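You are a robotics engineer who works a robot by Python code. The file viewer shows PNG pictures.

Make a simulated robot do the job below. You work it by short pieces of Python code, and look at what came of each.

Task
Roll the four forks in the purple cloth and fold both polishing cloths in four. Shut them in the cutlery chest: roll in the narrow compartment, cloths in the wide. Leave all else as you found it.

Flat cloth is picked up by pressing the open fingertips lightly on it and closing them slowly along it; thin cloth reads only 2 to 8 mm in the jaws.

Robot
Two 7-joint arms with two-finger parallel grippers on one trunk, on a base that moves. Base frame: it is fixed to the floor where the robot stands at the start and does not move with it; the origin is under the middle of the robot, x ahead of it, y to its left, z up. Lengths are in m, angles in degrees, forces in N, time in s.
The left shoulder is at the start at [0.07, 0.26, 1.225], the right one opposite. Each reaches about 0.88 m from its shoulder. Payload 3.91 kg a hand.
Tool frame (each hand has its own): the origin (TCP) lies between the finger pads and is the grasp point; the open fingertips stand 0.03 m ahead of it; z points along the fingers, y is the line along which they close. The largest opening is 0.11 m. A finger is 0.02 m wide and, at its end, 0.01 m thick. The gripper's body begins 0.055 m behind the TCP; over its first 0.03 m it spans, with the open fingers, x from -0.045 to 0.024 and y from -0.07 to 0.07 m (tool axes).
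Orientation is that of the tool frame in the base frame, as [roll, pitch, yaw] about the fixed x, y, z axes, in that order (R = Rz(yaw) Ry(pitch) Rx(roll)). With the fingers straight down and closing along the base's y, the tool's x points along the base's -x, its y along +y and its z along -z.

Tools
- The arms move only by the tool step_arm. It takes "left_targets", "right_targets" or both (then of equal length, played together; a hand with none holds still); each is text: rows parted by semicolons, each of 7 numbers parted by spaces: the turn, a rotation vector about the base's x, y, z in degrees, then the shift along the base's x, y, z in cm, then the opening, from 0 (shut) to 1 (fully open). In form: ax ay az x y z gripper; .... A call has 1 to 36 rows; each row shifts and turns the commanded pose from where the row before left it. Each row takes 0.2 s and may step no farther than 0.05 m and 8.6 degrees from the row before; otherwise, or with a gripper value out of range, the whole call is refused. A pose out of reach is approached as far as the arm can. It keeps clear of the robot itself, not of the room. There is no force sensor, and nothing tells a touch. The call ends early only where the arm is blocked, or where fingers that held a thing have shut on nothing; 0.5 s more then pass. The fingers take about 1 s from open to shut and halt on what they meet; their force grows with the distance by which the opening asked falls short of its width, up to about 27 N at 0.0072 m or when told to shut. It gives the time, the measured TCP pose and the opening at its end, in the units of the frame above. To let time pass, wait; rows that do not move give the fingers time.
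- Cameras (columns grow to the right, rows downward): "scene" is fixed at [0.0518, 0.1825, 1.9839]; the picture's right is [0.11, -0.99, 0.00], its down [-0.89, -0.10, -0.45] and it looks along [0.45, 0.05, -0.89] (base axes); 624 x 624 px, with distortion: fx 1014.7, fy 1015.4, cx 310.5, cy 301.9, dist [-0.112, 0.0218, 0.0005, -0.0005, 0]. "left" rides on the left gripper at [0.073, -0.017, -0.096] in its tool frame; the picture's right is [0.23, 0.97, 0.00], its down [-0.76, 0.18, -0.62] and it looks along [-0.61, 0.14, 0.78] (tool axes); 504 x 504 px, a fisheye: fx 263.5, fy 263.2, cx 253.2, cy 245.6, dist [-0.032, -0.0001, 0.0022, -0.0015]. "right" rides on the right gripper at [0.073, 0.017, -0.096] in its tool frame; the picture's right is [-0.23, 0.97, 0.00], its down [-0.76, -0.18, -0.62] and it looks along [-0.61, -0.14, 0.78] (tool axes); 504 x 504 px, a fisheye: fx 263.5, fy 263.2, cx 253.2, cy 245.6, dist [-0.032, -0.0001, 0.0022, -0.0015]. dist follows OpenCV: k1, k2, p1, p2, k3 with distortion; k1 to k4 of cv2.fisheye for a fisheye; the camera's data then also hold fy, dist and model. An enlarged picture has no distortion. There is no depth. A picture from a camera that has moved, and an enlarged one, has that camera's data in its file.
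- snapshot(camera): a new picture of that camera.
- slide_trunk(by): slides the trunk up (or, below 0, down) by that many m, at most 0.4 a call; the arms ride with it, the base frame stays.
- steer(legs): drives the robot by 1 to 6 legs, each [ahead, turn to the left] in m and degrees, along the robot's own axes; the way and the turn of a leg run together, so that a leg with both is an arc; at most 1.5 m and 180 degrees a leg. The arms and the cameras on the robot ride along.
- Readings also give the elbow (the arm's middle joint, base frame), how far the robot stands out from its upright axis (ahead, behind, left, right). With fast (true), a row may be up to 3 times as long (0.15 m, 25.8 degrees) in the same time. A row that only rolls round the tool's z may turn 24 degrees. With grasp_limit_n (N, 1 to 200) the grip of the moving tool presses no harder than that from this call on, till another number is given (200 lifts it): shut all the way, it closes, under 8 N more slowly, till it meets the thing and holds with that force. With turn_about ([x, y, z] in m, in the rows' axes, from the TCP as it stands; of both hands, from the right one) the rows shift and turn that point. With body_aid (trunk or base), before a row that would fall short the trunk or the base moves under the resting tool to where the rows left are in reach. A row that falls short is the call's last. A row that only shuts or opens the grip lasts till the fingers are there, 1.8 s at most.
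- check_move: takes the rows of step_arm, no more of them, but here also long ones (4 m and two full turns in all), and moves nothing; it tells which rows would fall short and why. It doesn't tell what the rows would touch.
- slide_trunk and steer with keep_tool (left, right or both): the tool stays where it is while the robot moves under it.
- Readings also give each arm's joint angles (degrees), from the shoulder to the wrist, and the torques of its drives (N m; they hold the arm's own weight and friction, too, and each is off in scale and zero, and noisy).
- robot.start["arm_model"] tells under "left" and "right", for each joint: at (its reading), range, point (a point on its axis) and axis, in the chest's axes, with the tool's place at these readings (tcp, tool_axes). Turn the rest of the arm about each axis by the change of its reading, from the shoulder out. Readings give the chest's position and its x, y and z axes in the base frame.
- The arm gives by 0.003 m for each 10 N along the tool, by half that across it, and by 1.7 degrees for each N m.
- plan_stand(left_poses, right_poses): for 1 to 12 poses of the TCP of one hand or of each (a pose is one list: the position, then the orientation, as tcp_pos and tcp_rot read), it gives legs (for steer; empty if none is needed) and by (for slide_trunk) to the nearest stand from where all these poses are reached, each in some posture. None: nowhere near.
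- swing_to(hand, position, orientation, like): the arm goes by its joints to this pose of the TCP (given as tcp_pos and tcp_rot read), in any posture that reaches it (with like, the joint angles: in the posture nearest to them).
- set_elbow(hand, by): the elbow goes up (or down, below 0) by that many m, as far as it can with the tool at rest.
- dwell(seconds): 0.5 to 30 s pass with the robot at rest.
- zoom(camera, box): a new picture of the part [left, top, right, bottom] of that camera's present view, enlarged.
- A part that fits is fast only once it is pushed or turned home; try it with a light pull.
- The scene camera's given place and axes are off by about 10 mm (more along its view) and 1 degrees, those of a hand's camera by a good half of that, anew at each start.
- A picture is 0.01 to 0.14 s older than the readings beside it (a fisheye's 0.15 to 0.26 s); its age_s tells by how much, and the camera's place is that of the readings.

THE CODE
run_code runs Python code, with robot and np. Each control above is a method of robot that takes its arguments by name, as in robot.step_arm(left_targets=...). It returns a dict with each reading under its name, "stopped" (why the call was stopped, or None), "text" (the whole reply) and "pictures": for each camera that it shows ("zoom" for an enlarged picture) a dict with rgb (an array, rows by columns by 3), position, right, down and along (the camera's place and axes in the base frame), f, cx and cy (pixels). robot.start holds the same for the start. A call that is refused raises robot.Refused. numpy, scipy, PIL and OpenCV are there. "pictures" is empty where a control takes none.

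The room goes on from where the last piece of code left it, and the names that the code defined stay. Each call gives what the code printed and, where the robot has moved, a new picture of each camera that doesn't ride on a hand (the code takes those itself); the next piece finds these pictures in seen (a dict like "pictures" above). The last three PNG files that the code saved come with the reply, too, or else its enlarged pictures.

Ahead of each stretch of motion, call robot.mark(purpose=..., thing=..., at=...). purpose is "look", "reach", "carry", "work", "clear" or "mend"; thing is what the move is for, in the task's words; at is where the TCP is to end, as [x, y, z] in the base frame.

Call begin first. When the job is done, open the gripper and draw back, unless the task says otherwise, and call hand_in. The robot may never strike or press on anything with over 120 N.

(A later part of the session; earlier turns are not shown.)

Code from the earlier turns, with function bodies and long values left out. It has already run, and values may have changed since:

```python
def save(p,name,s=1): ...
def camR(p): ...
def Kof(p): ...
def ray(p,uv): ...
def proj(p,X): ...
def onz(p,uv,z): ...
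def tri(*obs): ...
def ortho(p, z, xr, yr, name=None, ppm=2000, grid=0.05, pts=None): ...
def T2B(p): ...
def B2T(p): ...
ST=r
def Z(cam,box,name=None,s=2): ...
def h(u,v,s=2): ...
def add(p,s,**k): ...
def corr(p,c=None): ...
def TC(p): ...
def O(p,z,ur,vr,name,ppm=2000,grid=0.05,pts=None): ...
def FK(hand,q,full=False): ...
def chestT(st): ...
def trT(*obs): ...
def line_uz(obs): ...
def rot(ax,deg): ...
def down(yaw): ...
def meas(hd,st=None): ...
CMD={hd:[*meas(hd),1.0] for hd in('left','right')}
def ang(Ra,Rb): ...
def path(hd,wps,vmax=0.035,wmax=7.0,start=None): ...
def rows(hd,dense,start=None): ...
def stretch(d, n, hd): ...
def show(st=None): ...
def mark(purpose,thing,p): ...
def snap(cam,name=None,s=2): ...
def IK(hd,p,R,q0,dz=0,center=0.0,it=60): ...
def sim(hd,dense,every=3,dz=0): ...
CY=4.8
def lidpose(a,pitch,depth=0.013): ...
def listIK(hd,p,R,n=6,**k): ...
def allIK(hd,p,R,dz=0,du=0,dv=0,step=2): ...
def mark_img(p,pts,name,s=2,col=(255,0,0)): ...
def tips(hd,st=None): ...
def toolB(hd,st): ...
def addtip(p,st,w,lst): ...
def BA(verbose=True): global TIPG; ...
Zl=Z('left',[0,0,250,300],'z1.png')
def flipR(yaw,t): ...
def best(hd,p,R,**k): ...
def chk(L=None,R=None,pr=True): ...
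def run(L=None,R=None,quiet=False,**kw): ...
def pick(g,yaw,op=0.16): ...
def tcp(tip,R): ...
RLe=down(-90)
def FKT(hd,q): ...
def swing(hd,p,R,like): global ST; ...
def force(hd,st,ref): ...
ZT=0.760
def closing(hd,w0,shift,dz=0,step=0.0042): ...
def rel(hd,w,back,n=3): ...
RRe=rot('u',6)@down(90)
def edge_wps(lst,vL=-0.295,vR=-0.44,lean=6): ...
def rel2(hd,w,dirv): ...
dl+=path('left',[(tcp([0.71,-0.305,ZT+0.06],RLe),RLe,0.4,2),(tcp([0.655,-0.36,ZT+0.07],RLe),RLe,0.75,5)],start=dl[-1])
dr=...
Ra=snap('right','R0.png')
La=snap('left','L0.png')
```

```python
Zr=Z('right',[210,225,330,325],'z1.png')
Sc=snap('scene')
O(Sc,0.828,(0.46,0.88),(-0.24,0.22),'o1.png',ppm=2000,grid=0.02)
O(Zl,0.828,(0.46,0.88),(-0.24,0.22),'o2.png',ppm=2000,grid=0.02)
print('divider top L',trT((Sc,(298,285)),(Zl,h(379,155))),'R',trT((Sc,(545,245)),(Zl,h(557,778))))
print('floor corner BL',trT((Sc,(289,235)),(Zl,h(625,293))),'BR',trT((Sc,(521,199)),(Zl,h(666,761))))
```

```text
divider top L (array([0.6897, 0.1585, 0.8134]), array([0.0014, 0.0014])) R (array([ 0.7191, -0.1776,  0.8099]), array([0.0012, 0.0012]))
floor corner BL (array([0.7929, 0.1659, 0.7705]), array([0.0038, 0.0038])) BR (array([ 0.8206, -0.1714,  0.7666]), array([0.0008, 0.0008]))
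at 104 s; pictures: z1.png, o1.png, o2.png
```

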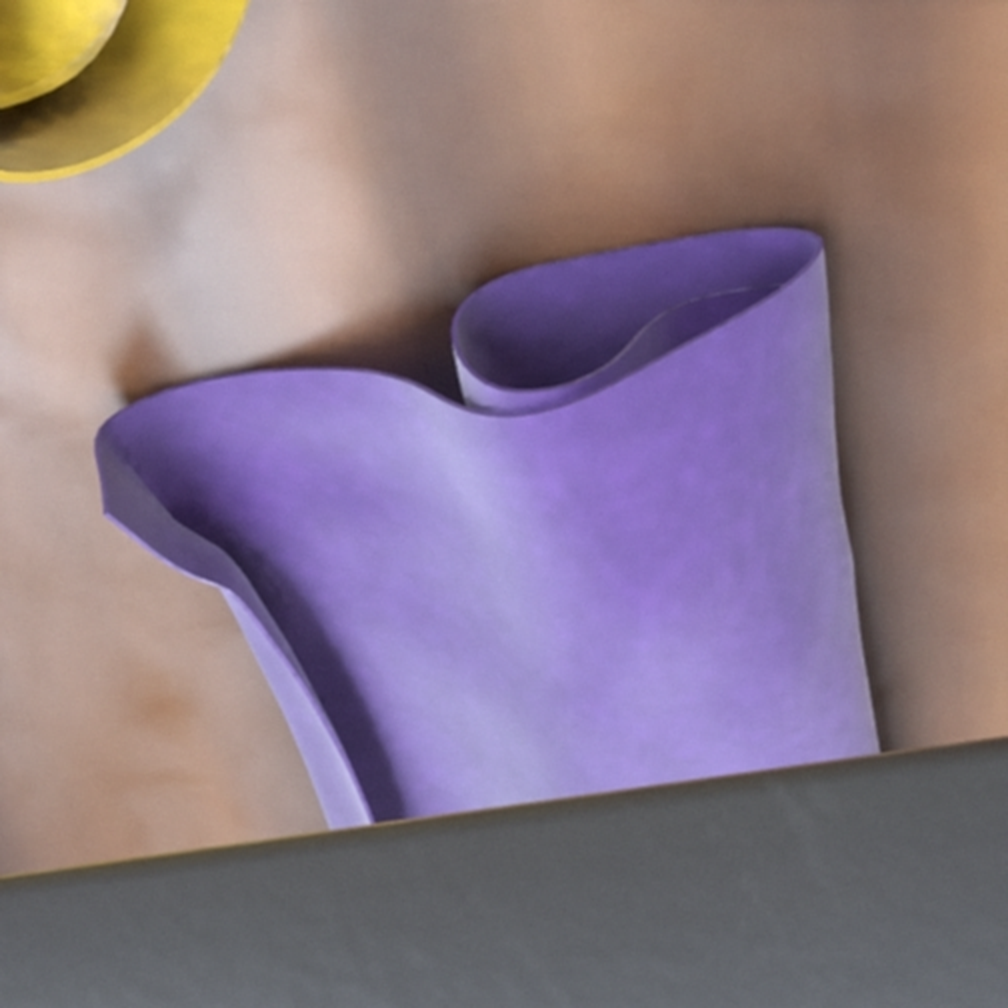

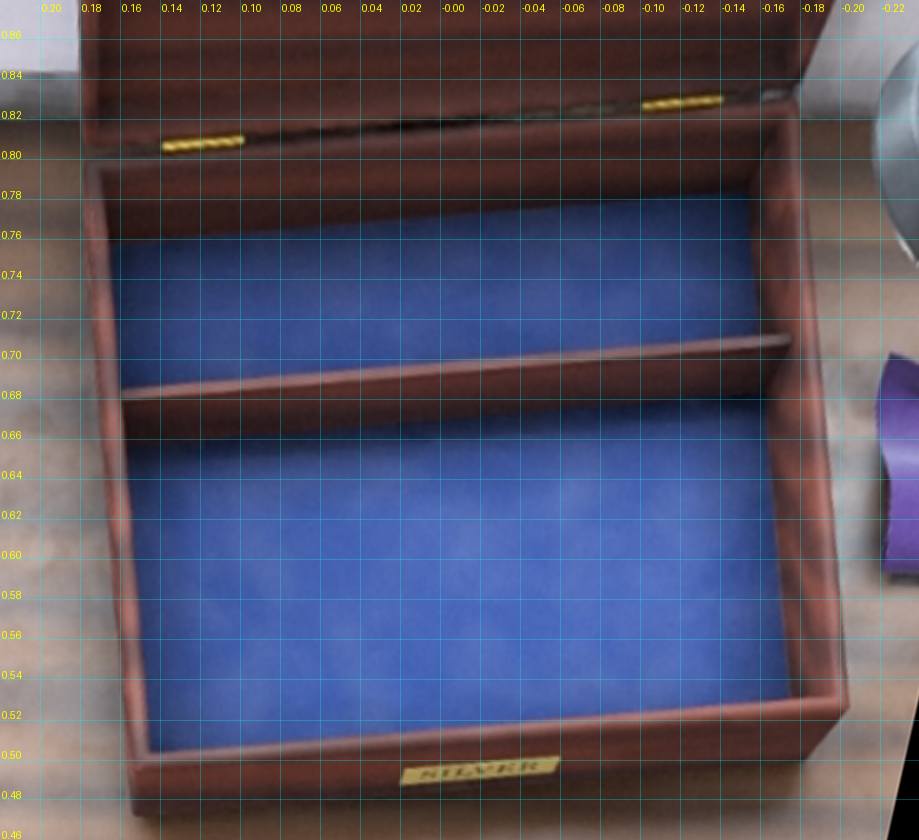

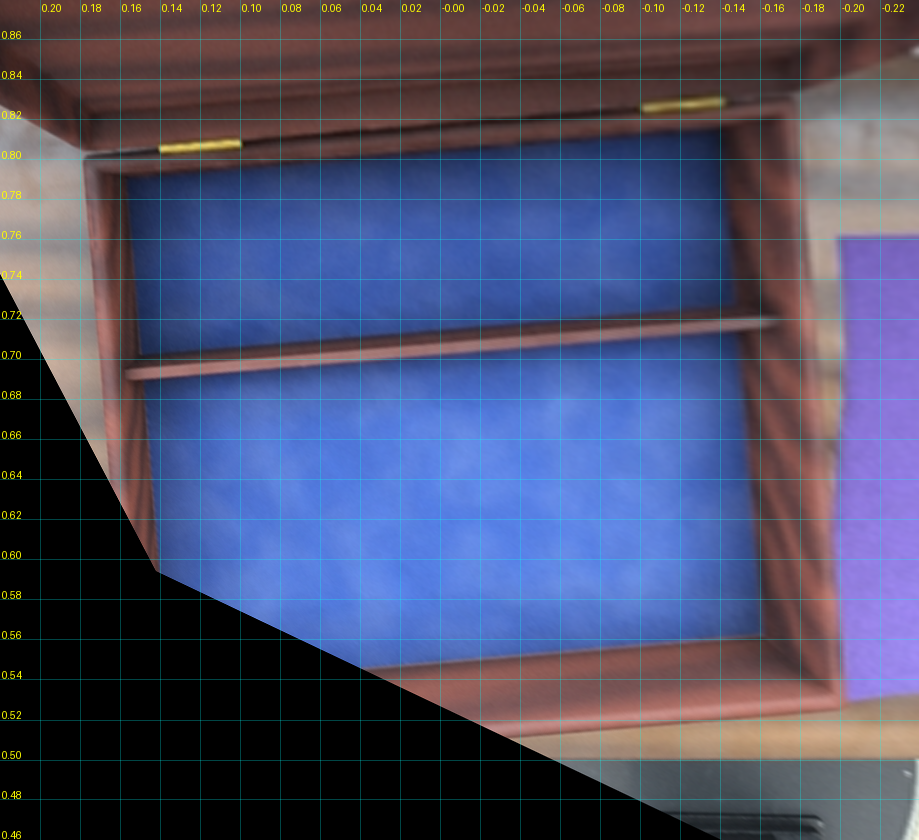

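```python
Rg=flipR(-90,-2)
g=tcp([0.649,-0.368,ZT+0.0045],Rg)
mark('reach','roll of forks',g)
run(L=path('left',[(g+[0,0,0.03],Rg,0.64,2),(g,Rg,0.64,3)]),quiet=True)
run(L=[(g+[0.004*i/10,0,-0.001*i/10],Rg,0.64*(1-i/10)) for i in range(1,11)],grasp_limit_n=14)
Ra=snap('right','R0.png');La=snap('left','L0.png')
```

```text
left [ 0.6541 -0.3687  0.7943] err mm [ 0.1 -0.7  0.8] ang 0.6 w 0.0075 q [83.3, 3.8, -115.6, 75.6, -64.0, 1.3, 74.4]
right [ 0.6501 -0.6     0.8903] err mm [0.1 0.  0.3] ang 0.1 w 0.099 q [93.8, 19.8, -111.4, 94.5, -69.7, 2.0, 73.1]
t 110.2 chest z 1.2245 stopped None
at 111 s; pictures: scene, R0.png, L0.png
```

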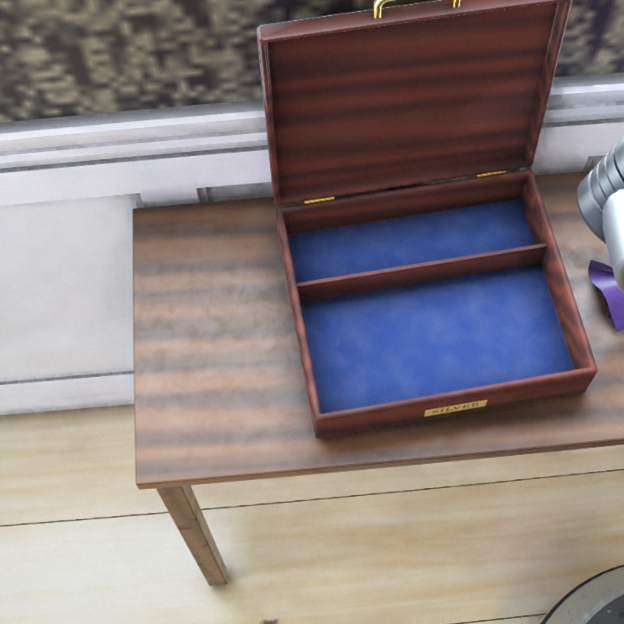

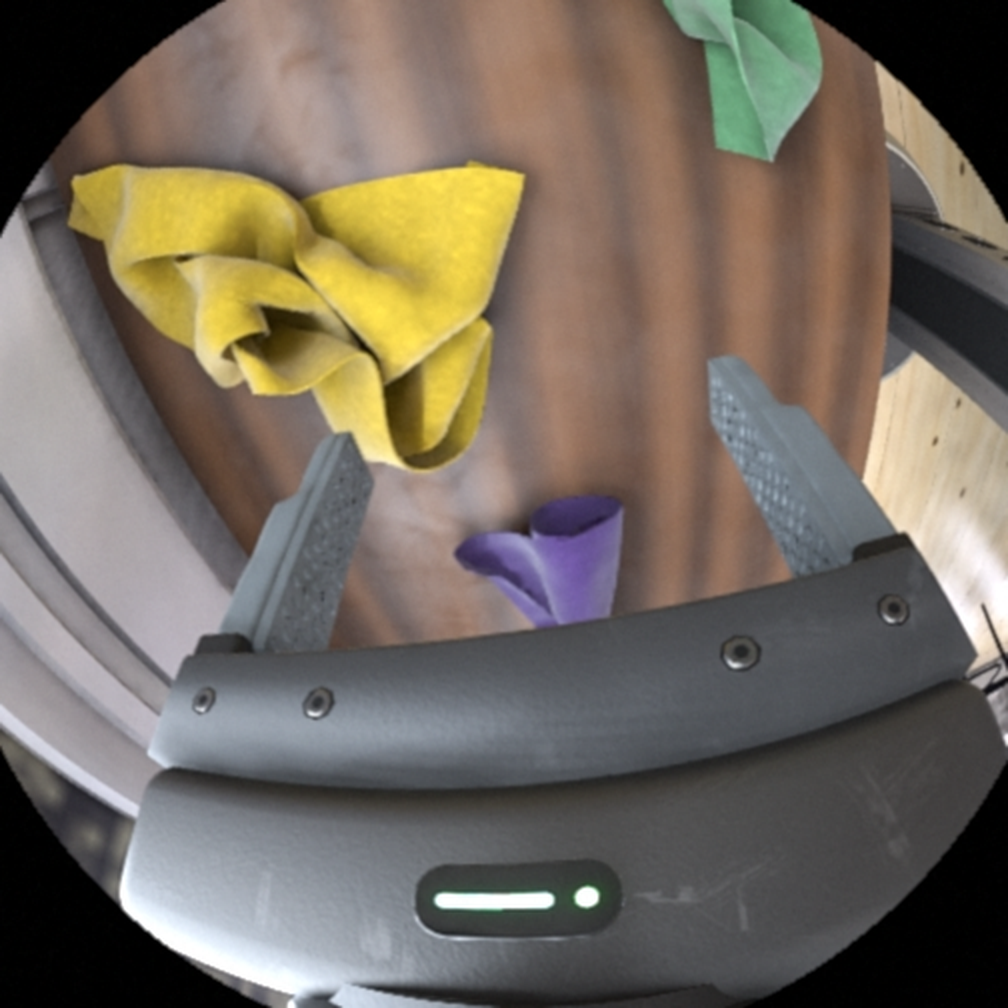

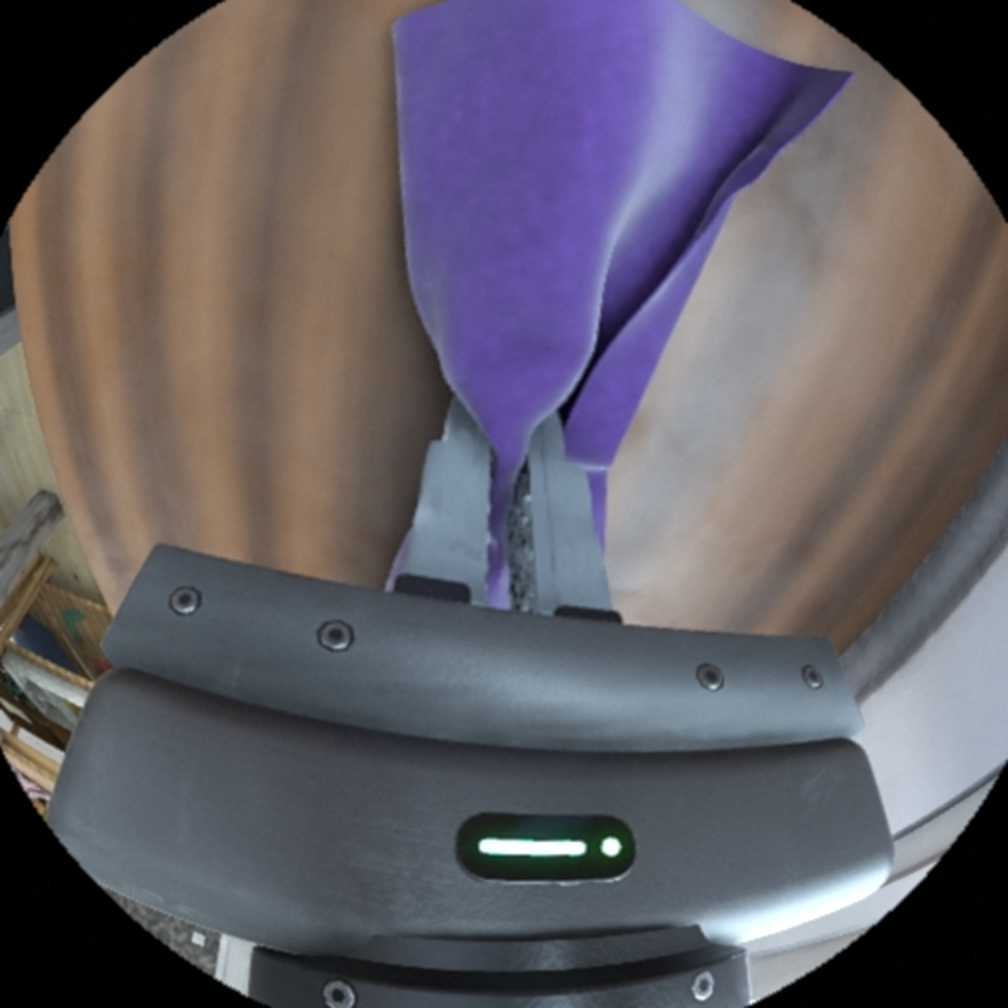

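```python
Rc_=flipR(-90,20)
dl=path('left',[(tcp([0.652,-0.368,ZT+0.025],flipR(-90,5)),flipR(-90,5),0,3),(tcp([0.645,-0.368,ZT+0.075],Rc_),Rc_,0,5)])
RRo=rot('u',14)@down(90)
dr=path('right',[(tcp([0.655,-0.68,ZT+0.13],RRo),RRo,0.9,8)])
mark('carry','roll of forks',dl[-1][0])
run(dl,dr)
Ra=snap('right','R0.png');La=snap('left','L0.png')
```

```text
left [ 0.6346 -0.3685  0.8631] err mm [-0.2 -0.5 -0.1] ang 0.2 w 0.0075 q [90.8, 6.5, -114.9, 104.0, -68.6, -25.0, 98.2]
right [ 0.6554 -0.6873  0.9196] err mm [ 0.4 -0.   0.5] ang 0.2 w 0.099 q [94.6, 39.5, -107.9, 97.6, -63.1, 9.2, 57.4]
t 114.1 chest z 1.2248 stopped None
at 115 s; pictures: scene, R0.png, L0.png
```

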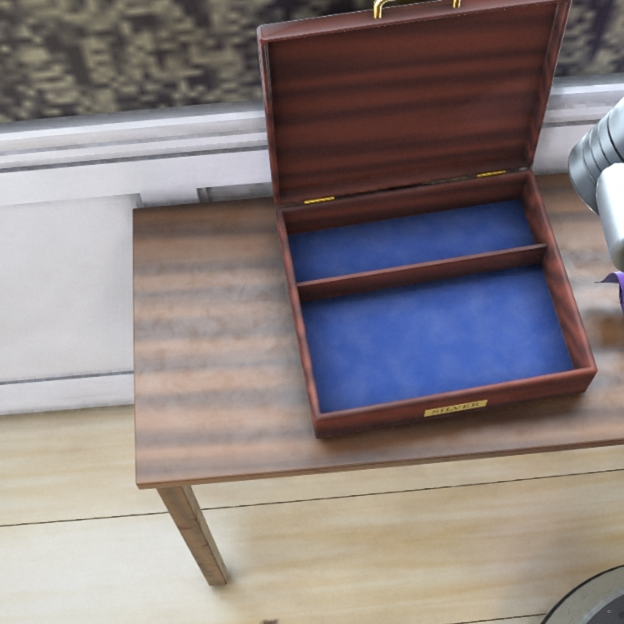

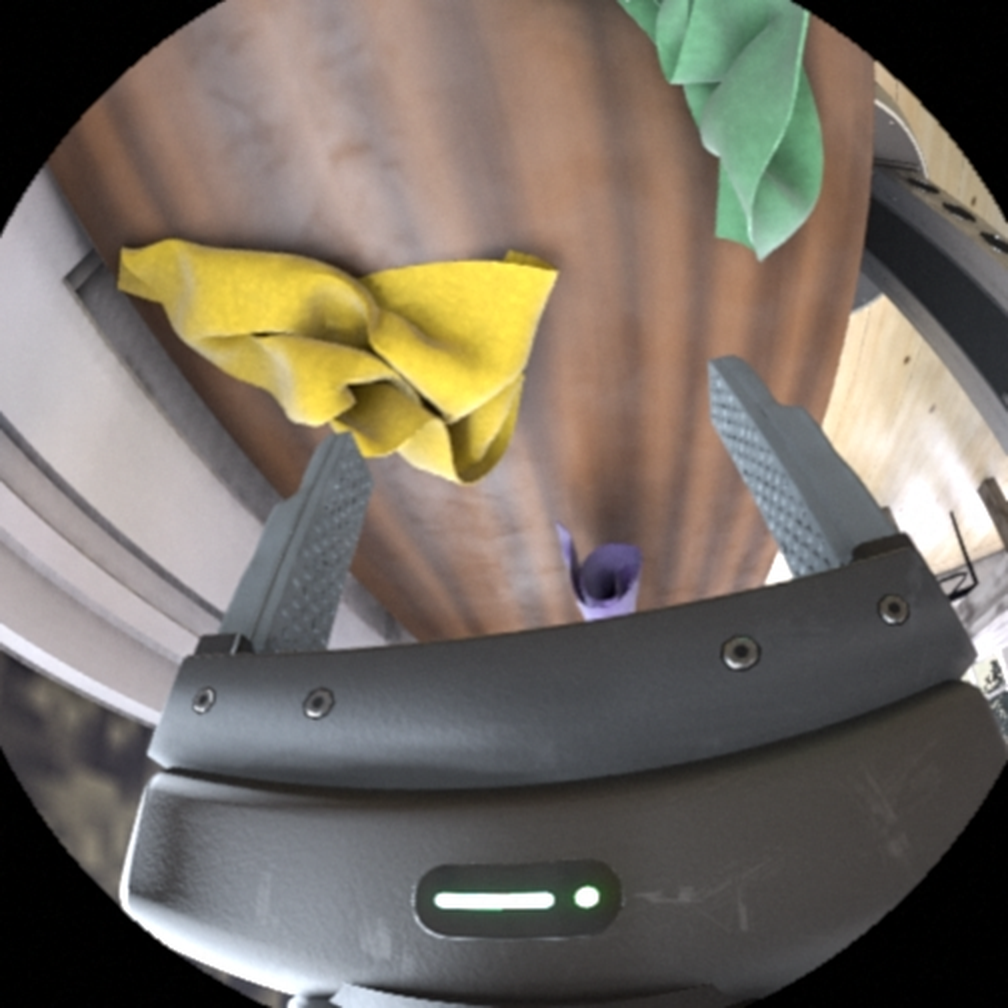

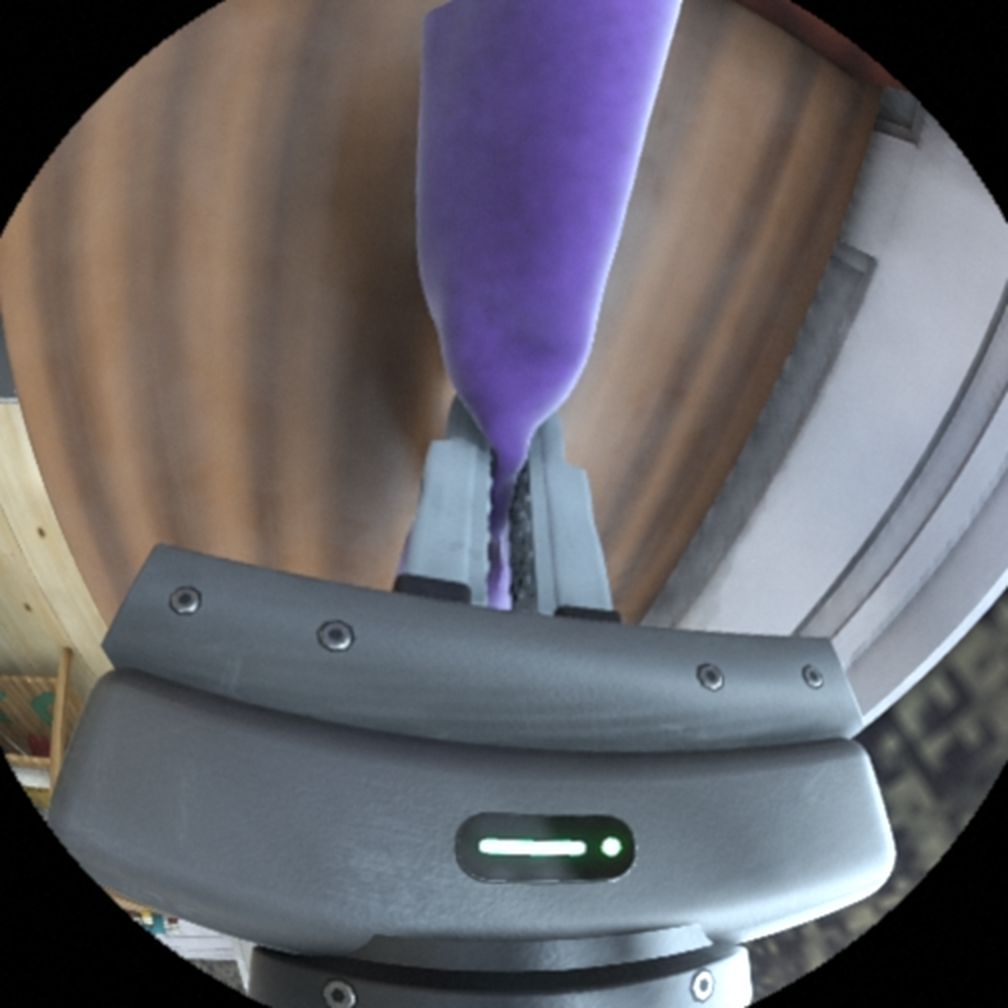

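```python
Zr=Z('right',[260,245,340,325],'z1.png')
Zs=Z('scene',[560,240,624,340],'z3.png',1.3)
c=TC(Zr)
def onv(c,uv,v):
    d=np.atleast_2d(ray(c,uv));t=(v-c['position'][1])/d[:,1];return c['position']+d*t[:,None]
print(onv(TC(Ra),[h(556,520),h(600,544),h(640,550),h(600,605),h(575,580)],-0.49).round(3))
```

```text
[[ 0.668 -0.49   0.792]
 [ 0.641 -0.49   0.817]
 [ 0.617 -0.49   0.827]
 [ 0.647 -0.49   0.86 ]
 [ 0.661 -0.49   0.84 ]]
at 119 s; pictures: z1.png, z3.png
```

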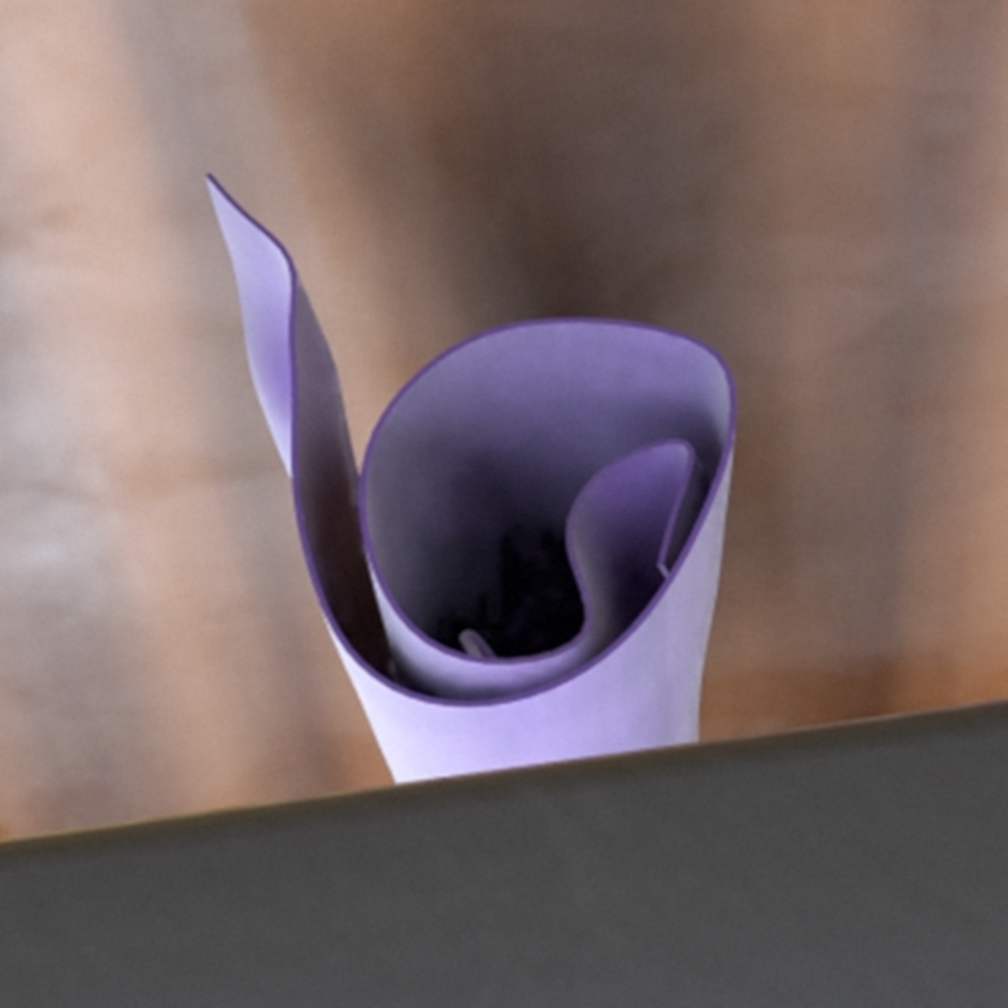

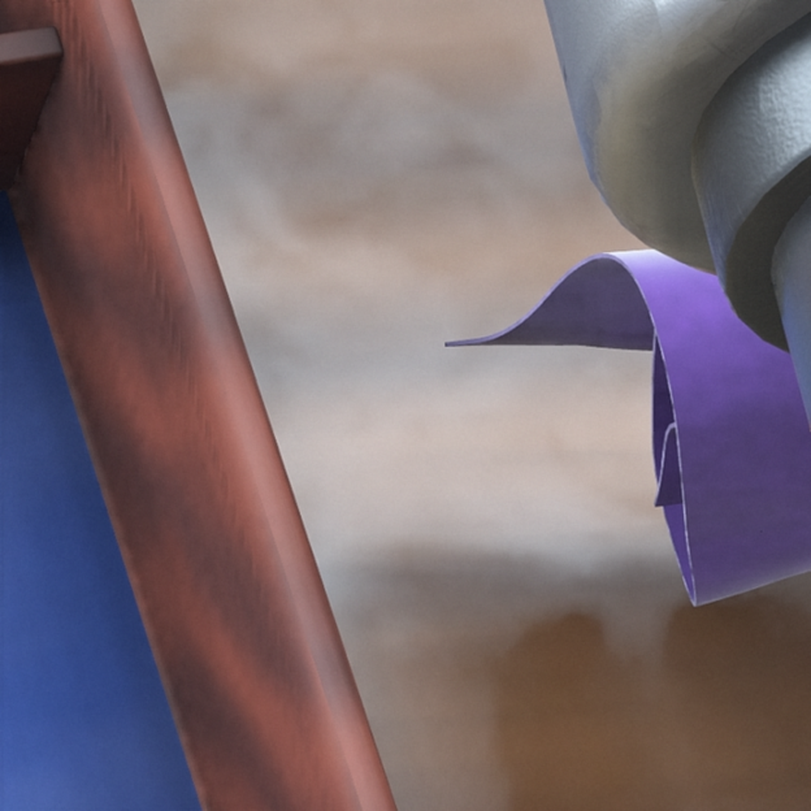

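```python
def CR(t): return rot('z',CY)@flipR(-90,t)
def cp_(u,z,v=-0.005): return np.array([u,v,z])
dl=path('left',[(tcp([0.645,-0.33,0.89],flipR(-90,24)),flipR(-90,24),0,3),(tcp([0.648,-0.10,0.895],CR(32)),CR(32),0,7),
  (tcp([0.655,-0.014,0.86],CR(36)),CR(36),0,3),(tcp([0.672,-0.012,0.834],CR(38)),CR(38),0,2),(tcp([0.728,-0.008,0.83],CR(38)),CR(38),0,4),
  (tcp([0.745,-0.006,0.805],CR(38)),CR(38),0,2),(tcp([0.768,-0.004,0.787],CR(38)),CR(38),0,2),(tcp([0.78,-0.003,0.7805],CR(38)),CR(38),0,2)])
mark('carry','roll of forks',dl[-1][0])
run(dl)
La=snap('left','L0.png');Zs=Z('scene',[270,150,570,330],'z3.png',1.5)
```

```text
left [ 0.7609 -0.0058  0.8037] err mm [-0.7 -1.3 -0.4] ang 0.5 w 0.0075 q [80.1, 51.4, -120.7, 87.2, -20.1, -28.6, 33.0]
right [ 0.6552 -0.6872  0.9196] err mm [0.2 0.  0.5] ang 0.2 w 0.099 q [94.6, 39.5, -107.9, 97.6, -63.1, 9.2, 57.3]
t 125.0 chest z 1.2253 stopped None
at 125 s; pictures: scene, L0.png, z3.png
```

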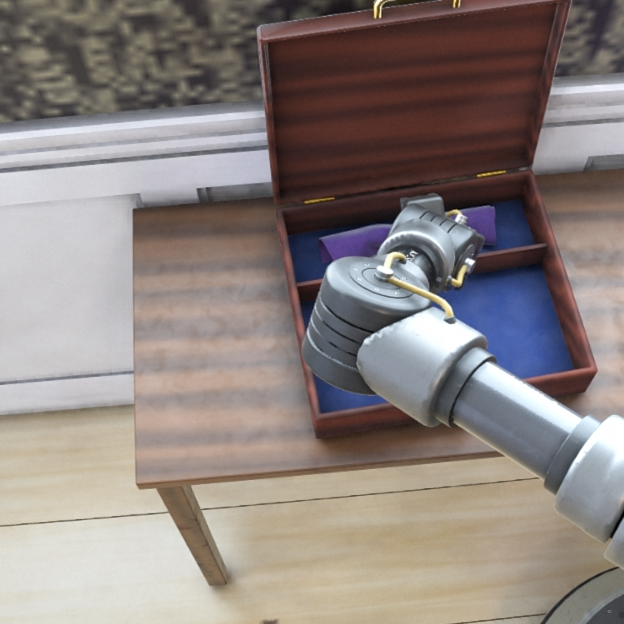

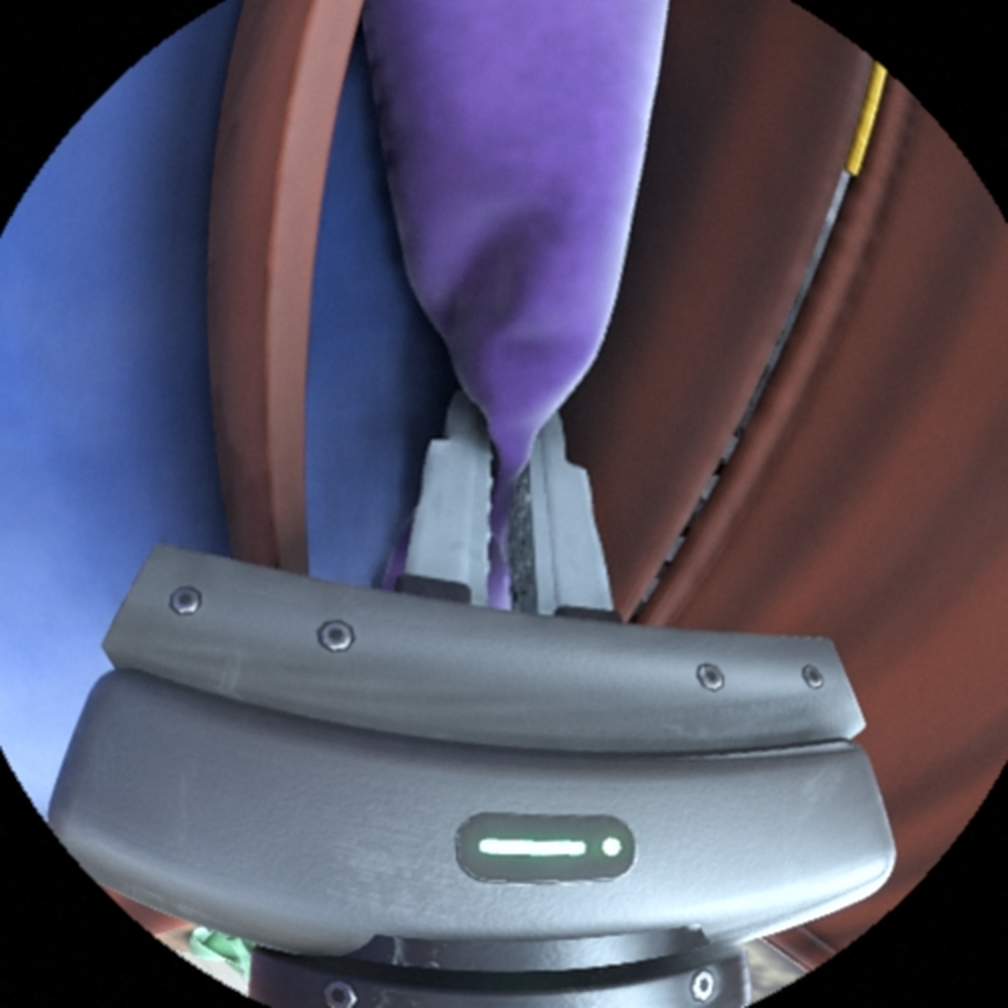

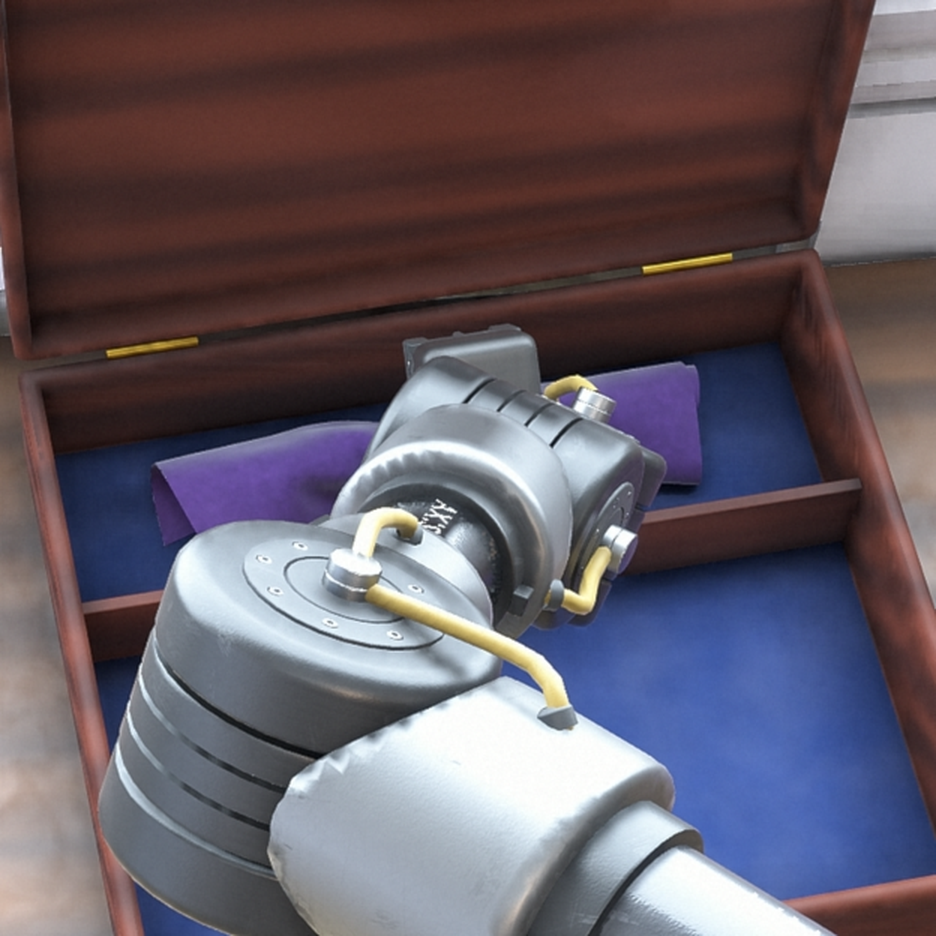

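```python
dl=path('left',[(tcp([0.779,-0.003,0.789],CR(36)),CR(36),0.30,4),(tcp([0.778,-0.003,0.790],CR(34)),CR(34),0.33,2),(tcp([0.762,-0.004,0.815],CR(28)),CR(28),0.38,3),(tcp([0.735,-0.03,0.87],CR(20)),CR(20),0.6,3),(tcp([0.70,-0.12,0.93],CR(10)),CR(10),0.9,4)])
mark('clear','roll of forks',dl[-1][0])
run(dl,grasp_limit_n=200)
La=snap('left','L0.png');Zs=Z('scene',[270,150,570,330],'z3.png',1.5)
```

```text
left [ 0.6939 -0.1218  0.9595] err mm [-1.  -1.3 -0. ] ang 0.6 w 0.0985 q [103.3, 40.6, -113.4, 101.4, -69.8, -2.8, 66.1]
right [ 0.6554 -0.6874  0.9195] err mm [ 0.4 -0.1  0.4] ang 0.2 w 0.099 q [94.5, 39.5, -108.0, 97.5, -63.0, 9.1, 57.3]
t 128.8 chest z 1.2262 stopped None
at 129 s; pictures: scene, L0.png, z3.png
```

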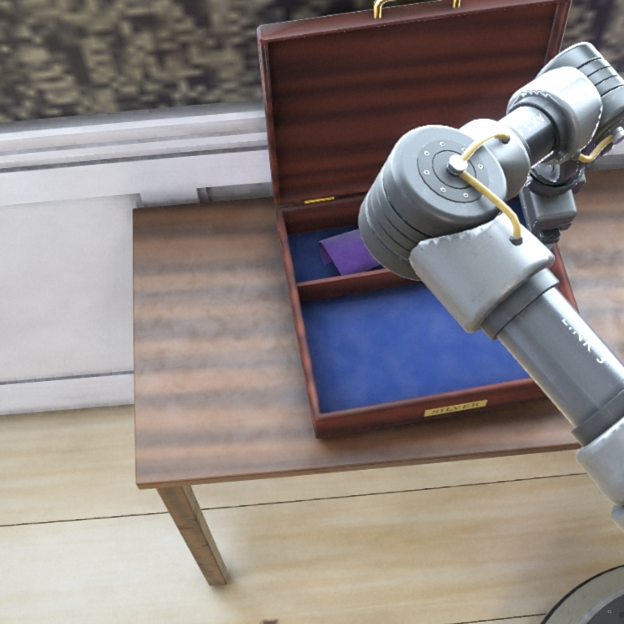

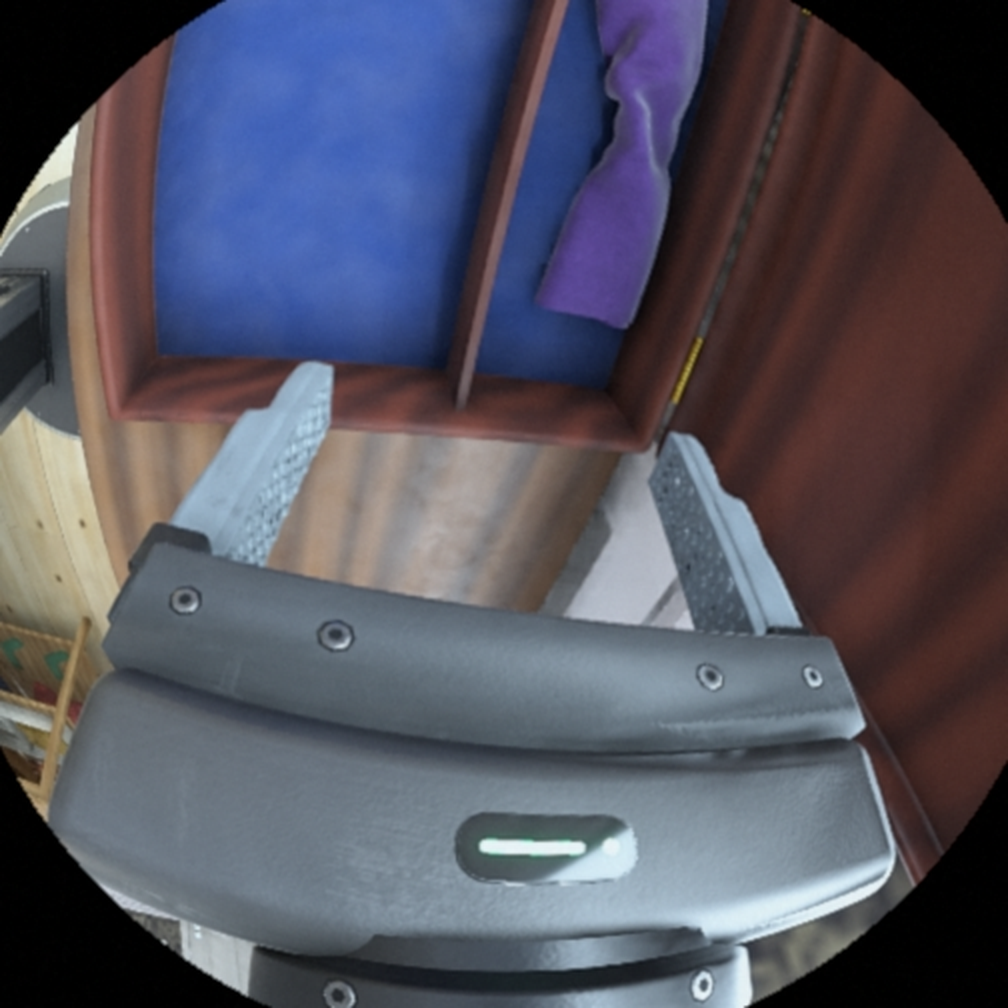

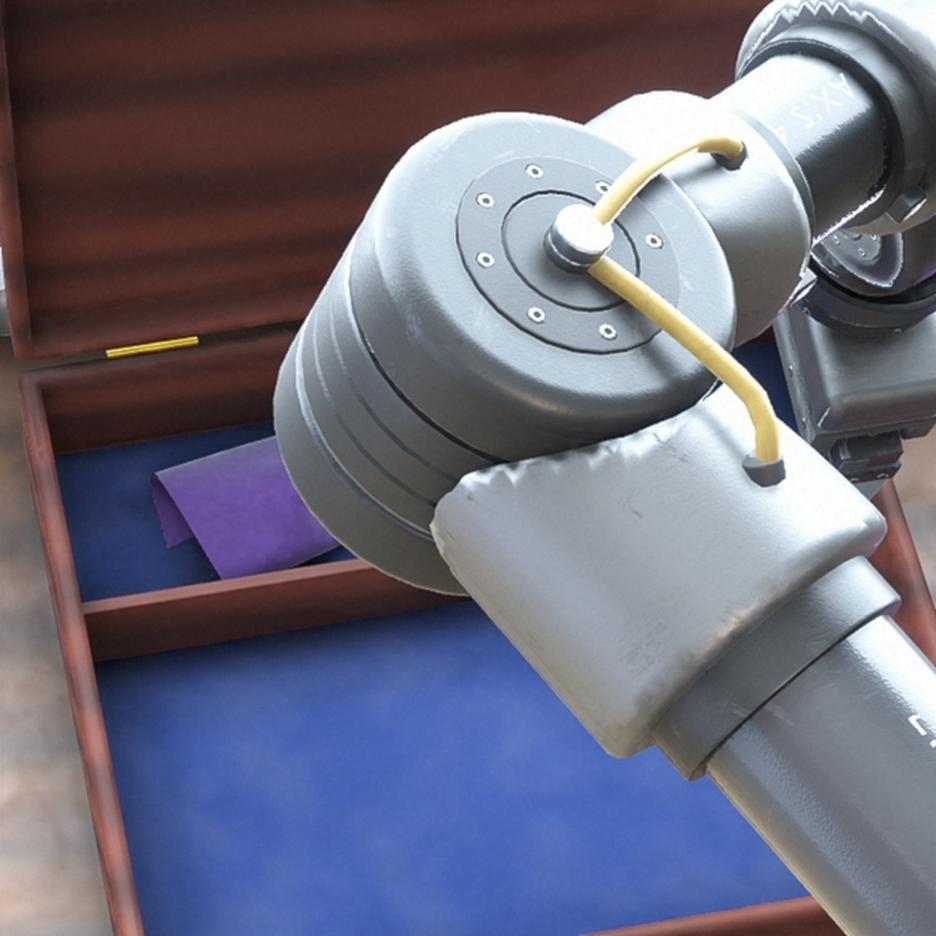

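```python
Zy=Z('right',[50,100,290,260],'z1.png')
Zy2=Z('right',[130,120,285,250],'z2.png')
Zg1=Z('right',[300,0,430,140],'z3.png')
```

```text
at 129 s; pictures: z1.png, z2.png, z3.png
```

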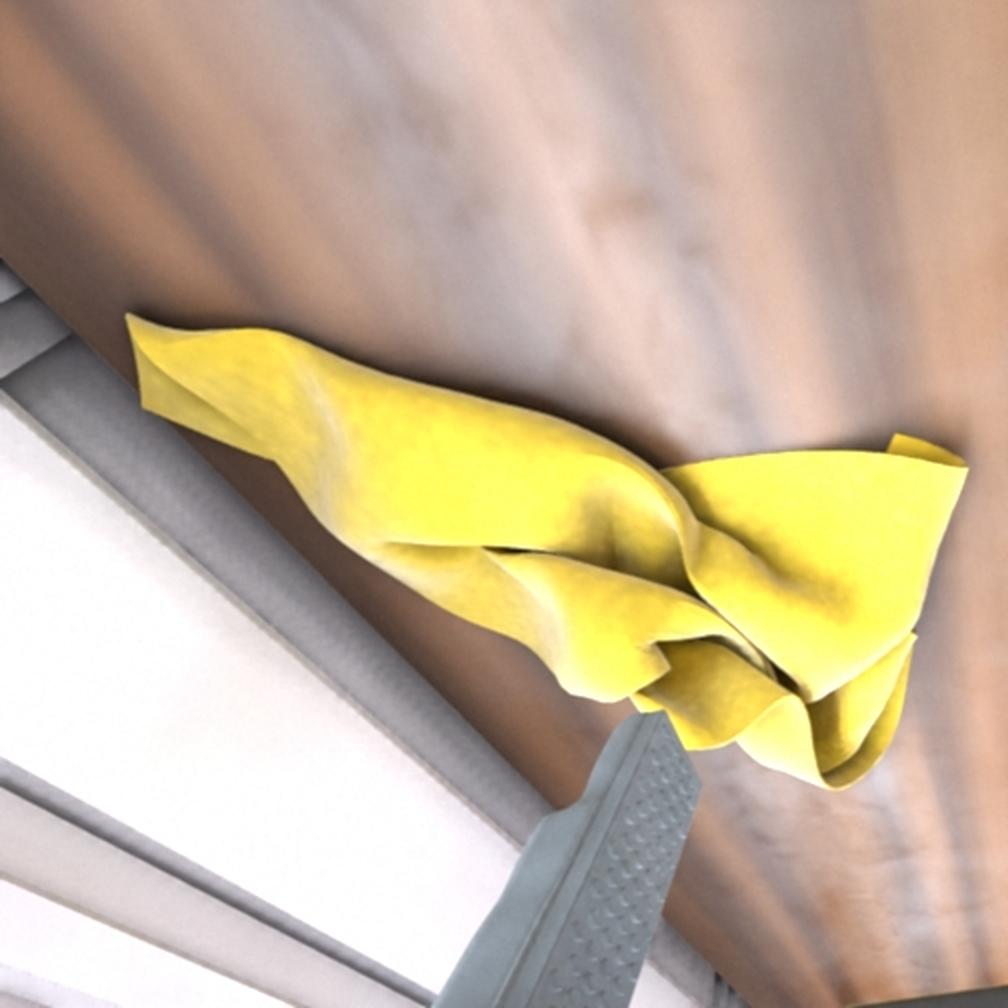

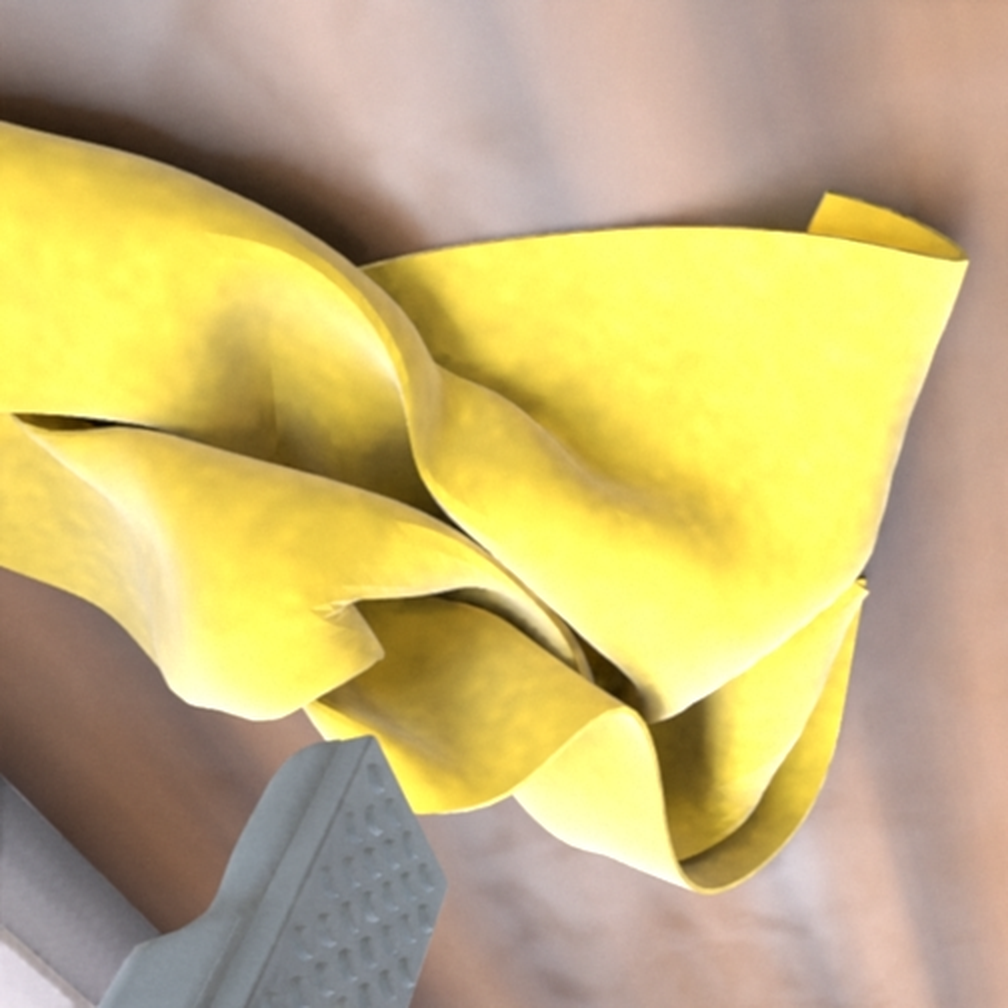

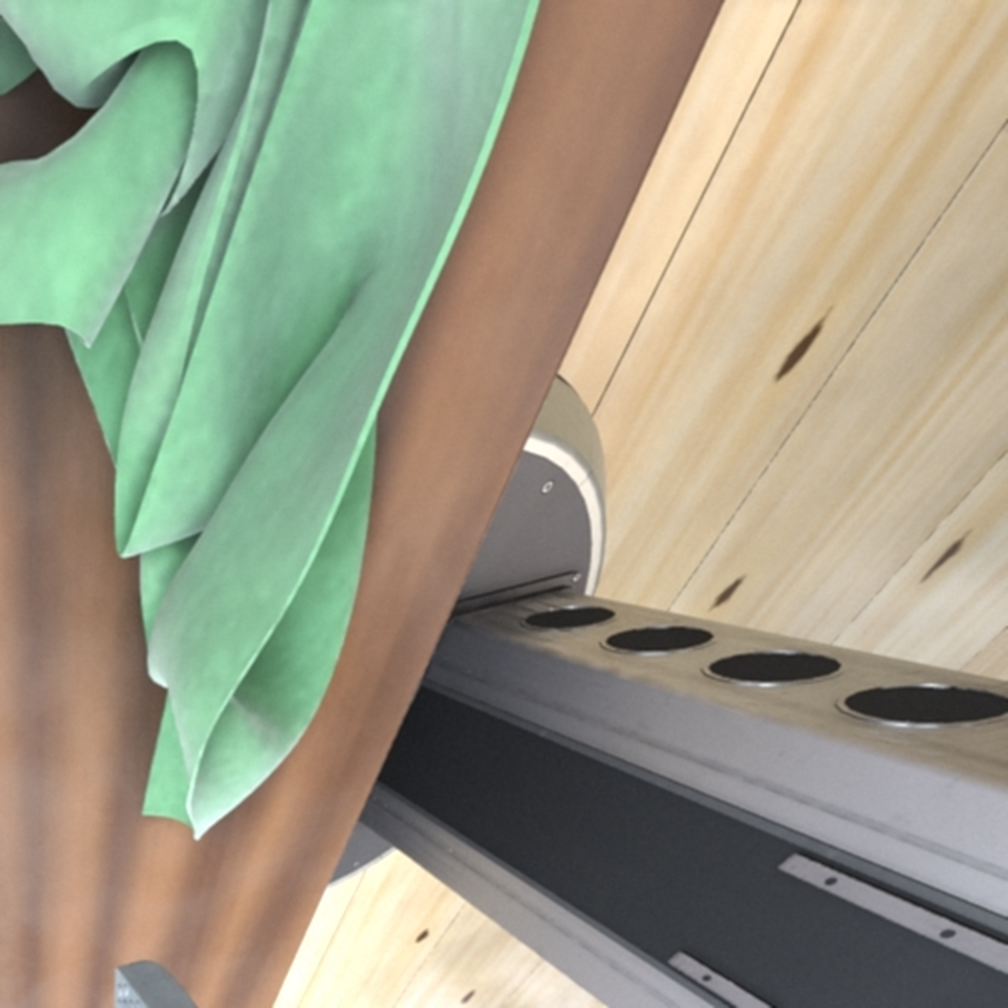

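```python
def LL(lean,yaw=-90): return rot('u',-lean)@down(yaw)
RLw=LL(30)
dl=path('left',[(tcp([0.66,-0.35,ZT+0.15],RLw),RLw,0.9)])
mark('reach','yellow polishing cloth',dl[-1][0])
run(dl)
La=snap('left','L0.png');Zs=Z('scene',[270,170,570,310],'z3.png',1.5)
```

```text
left [ 0.6598 -0.3355  0.936 ] err mm [-0.2 -0.5  0. ] ang 0.6 w 0.0985 q [90.0, 31.7, -102.2, 100.6, -49.8, 7.4, 71.2]
right [ 0.6553 -0.6873  0.9196] err mm [0.3 0.  0.5] ang 0.2 w 0.099 q [95.3, 39.3, -109.1, 97.7, -62.3, 9.5, 57.7]
t 130.7 chest z 1.2247 stopped None
at 131 s; pictures: scene, L0.png, z3.png
```

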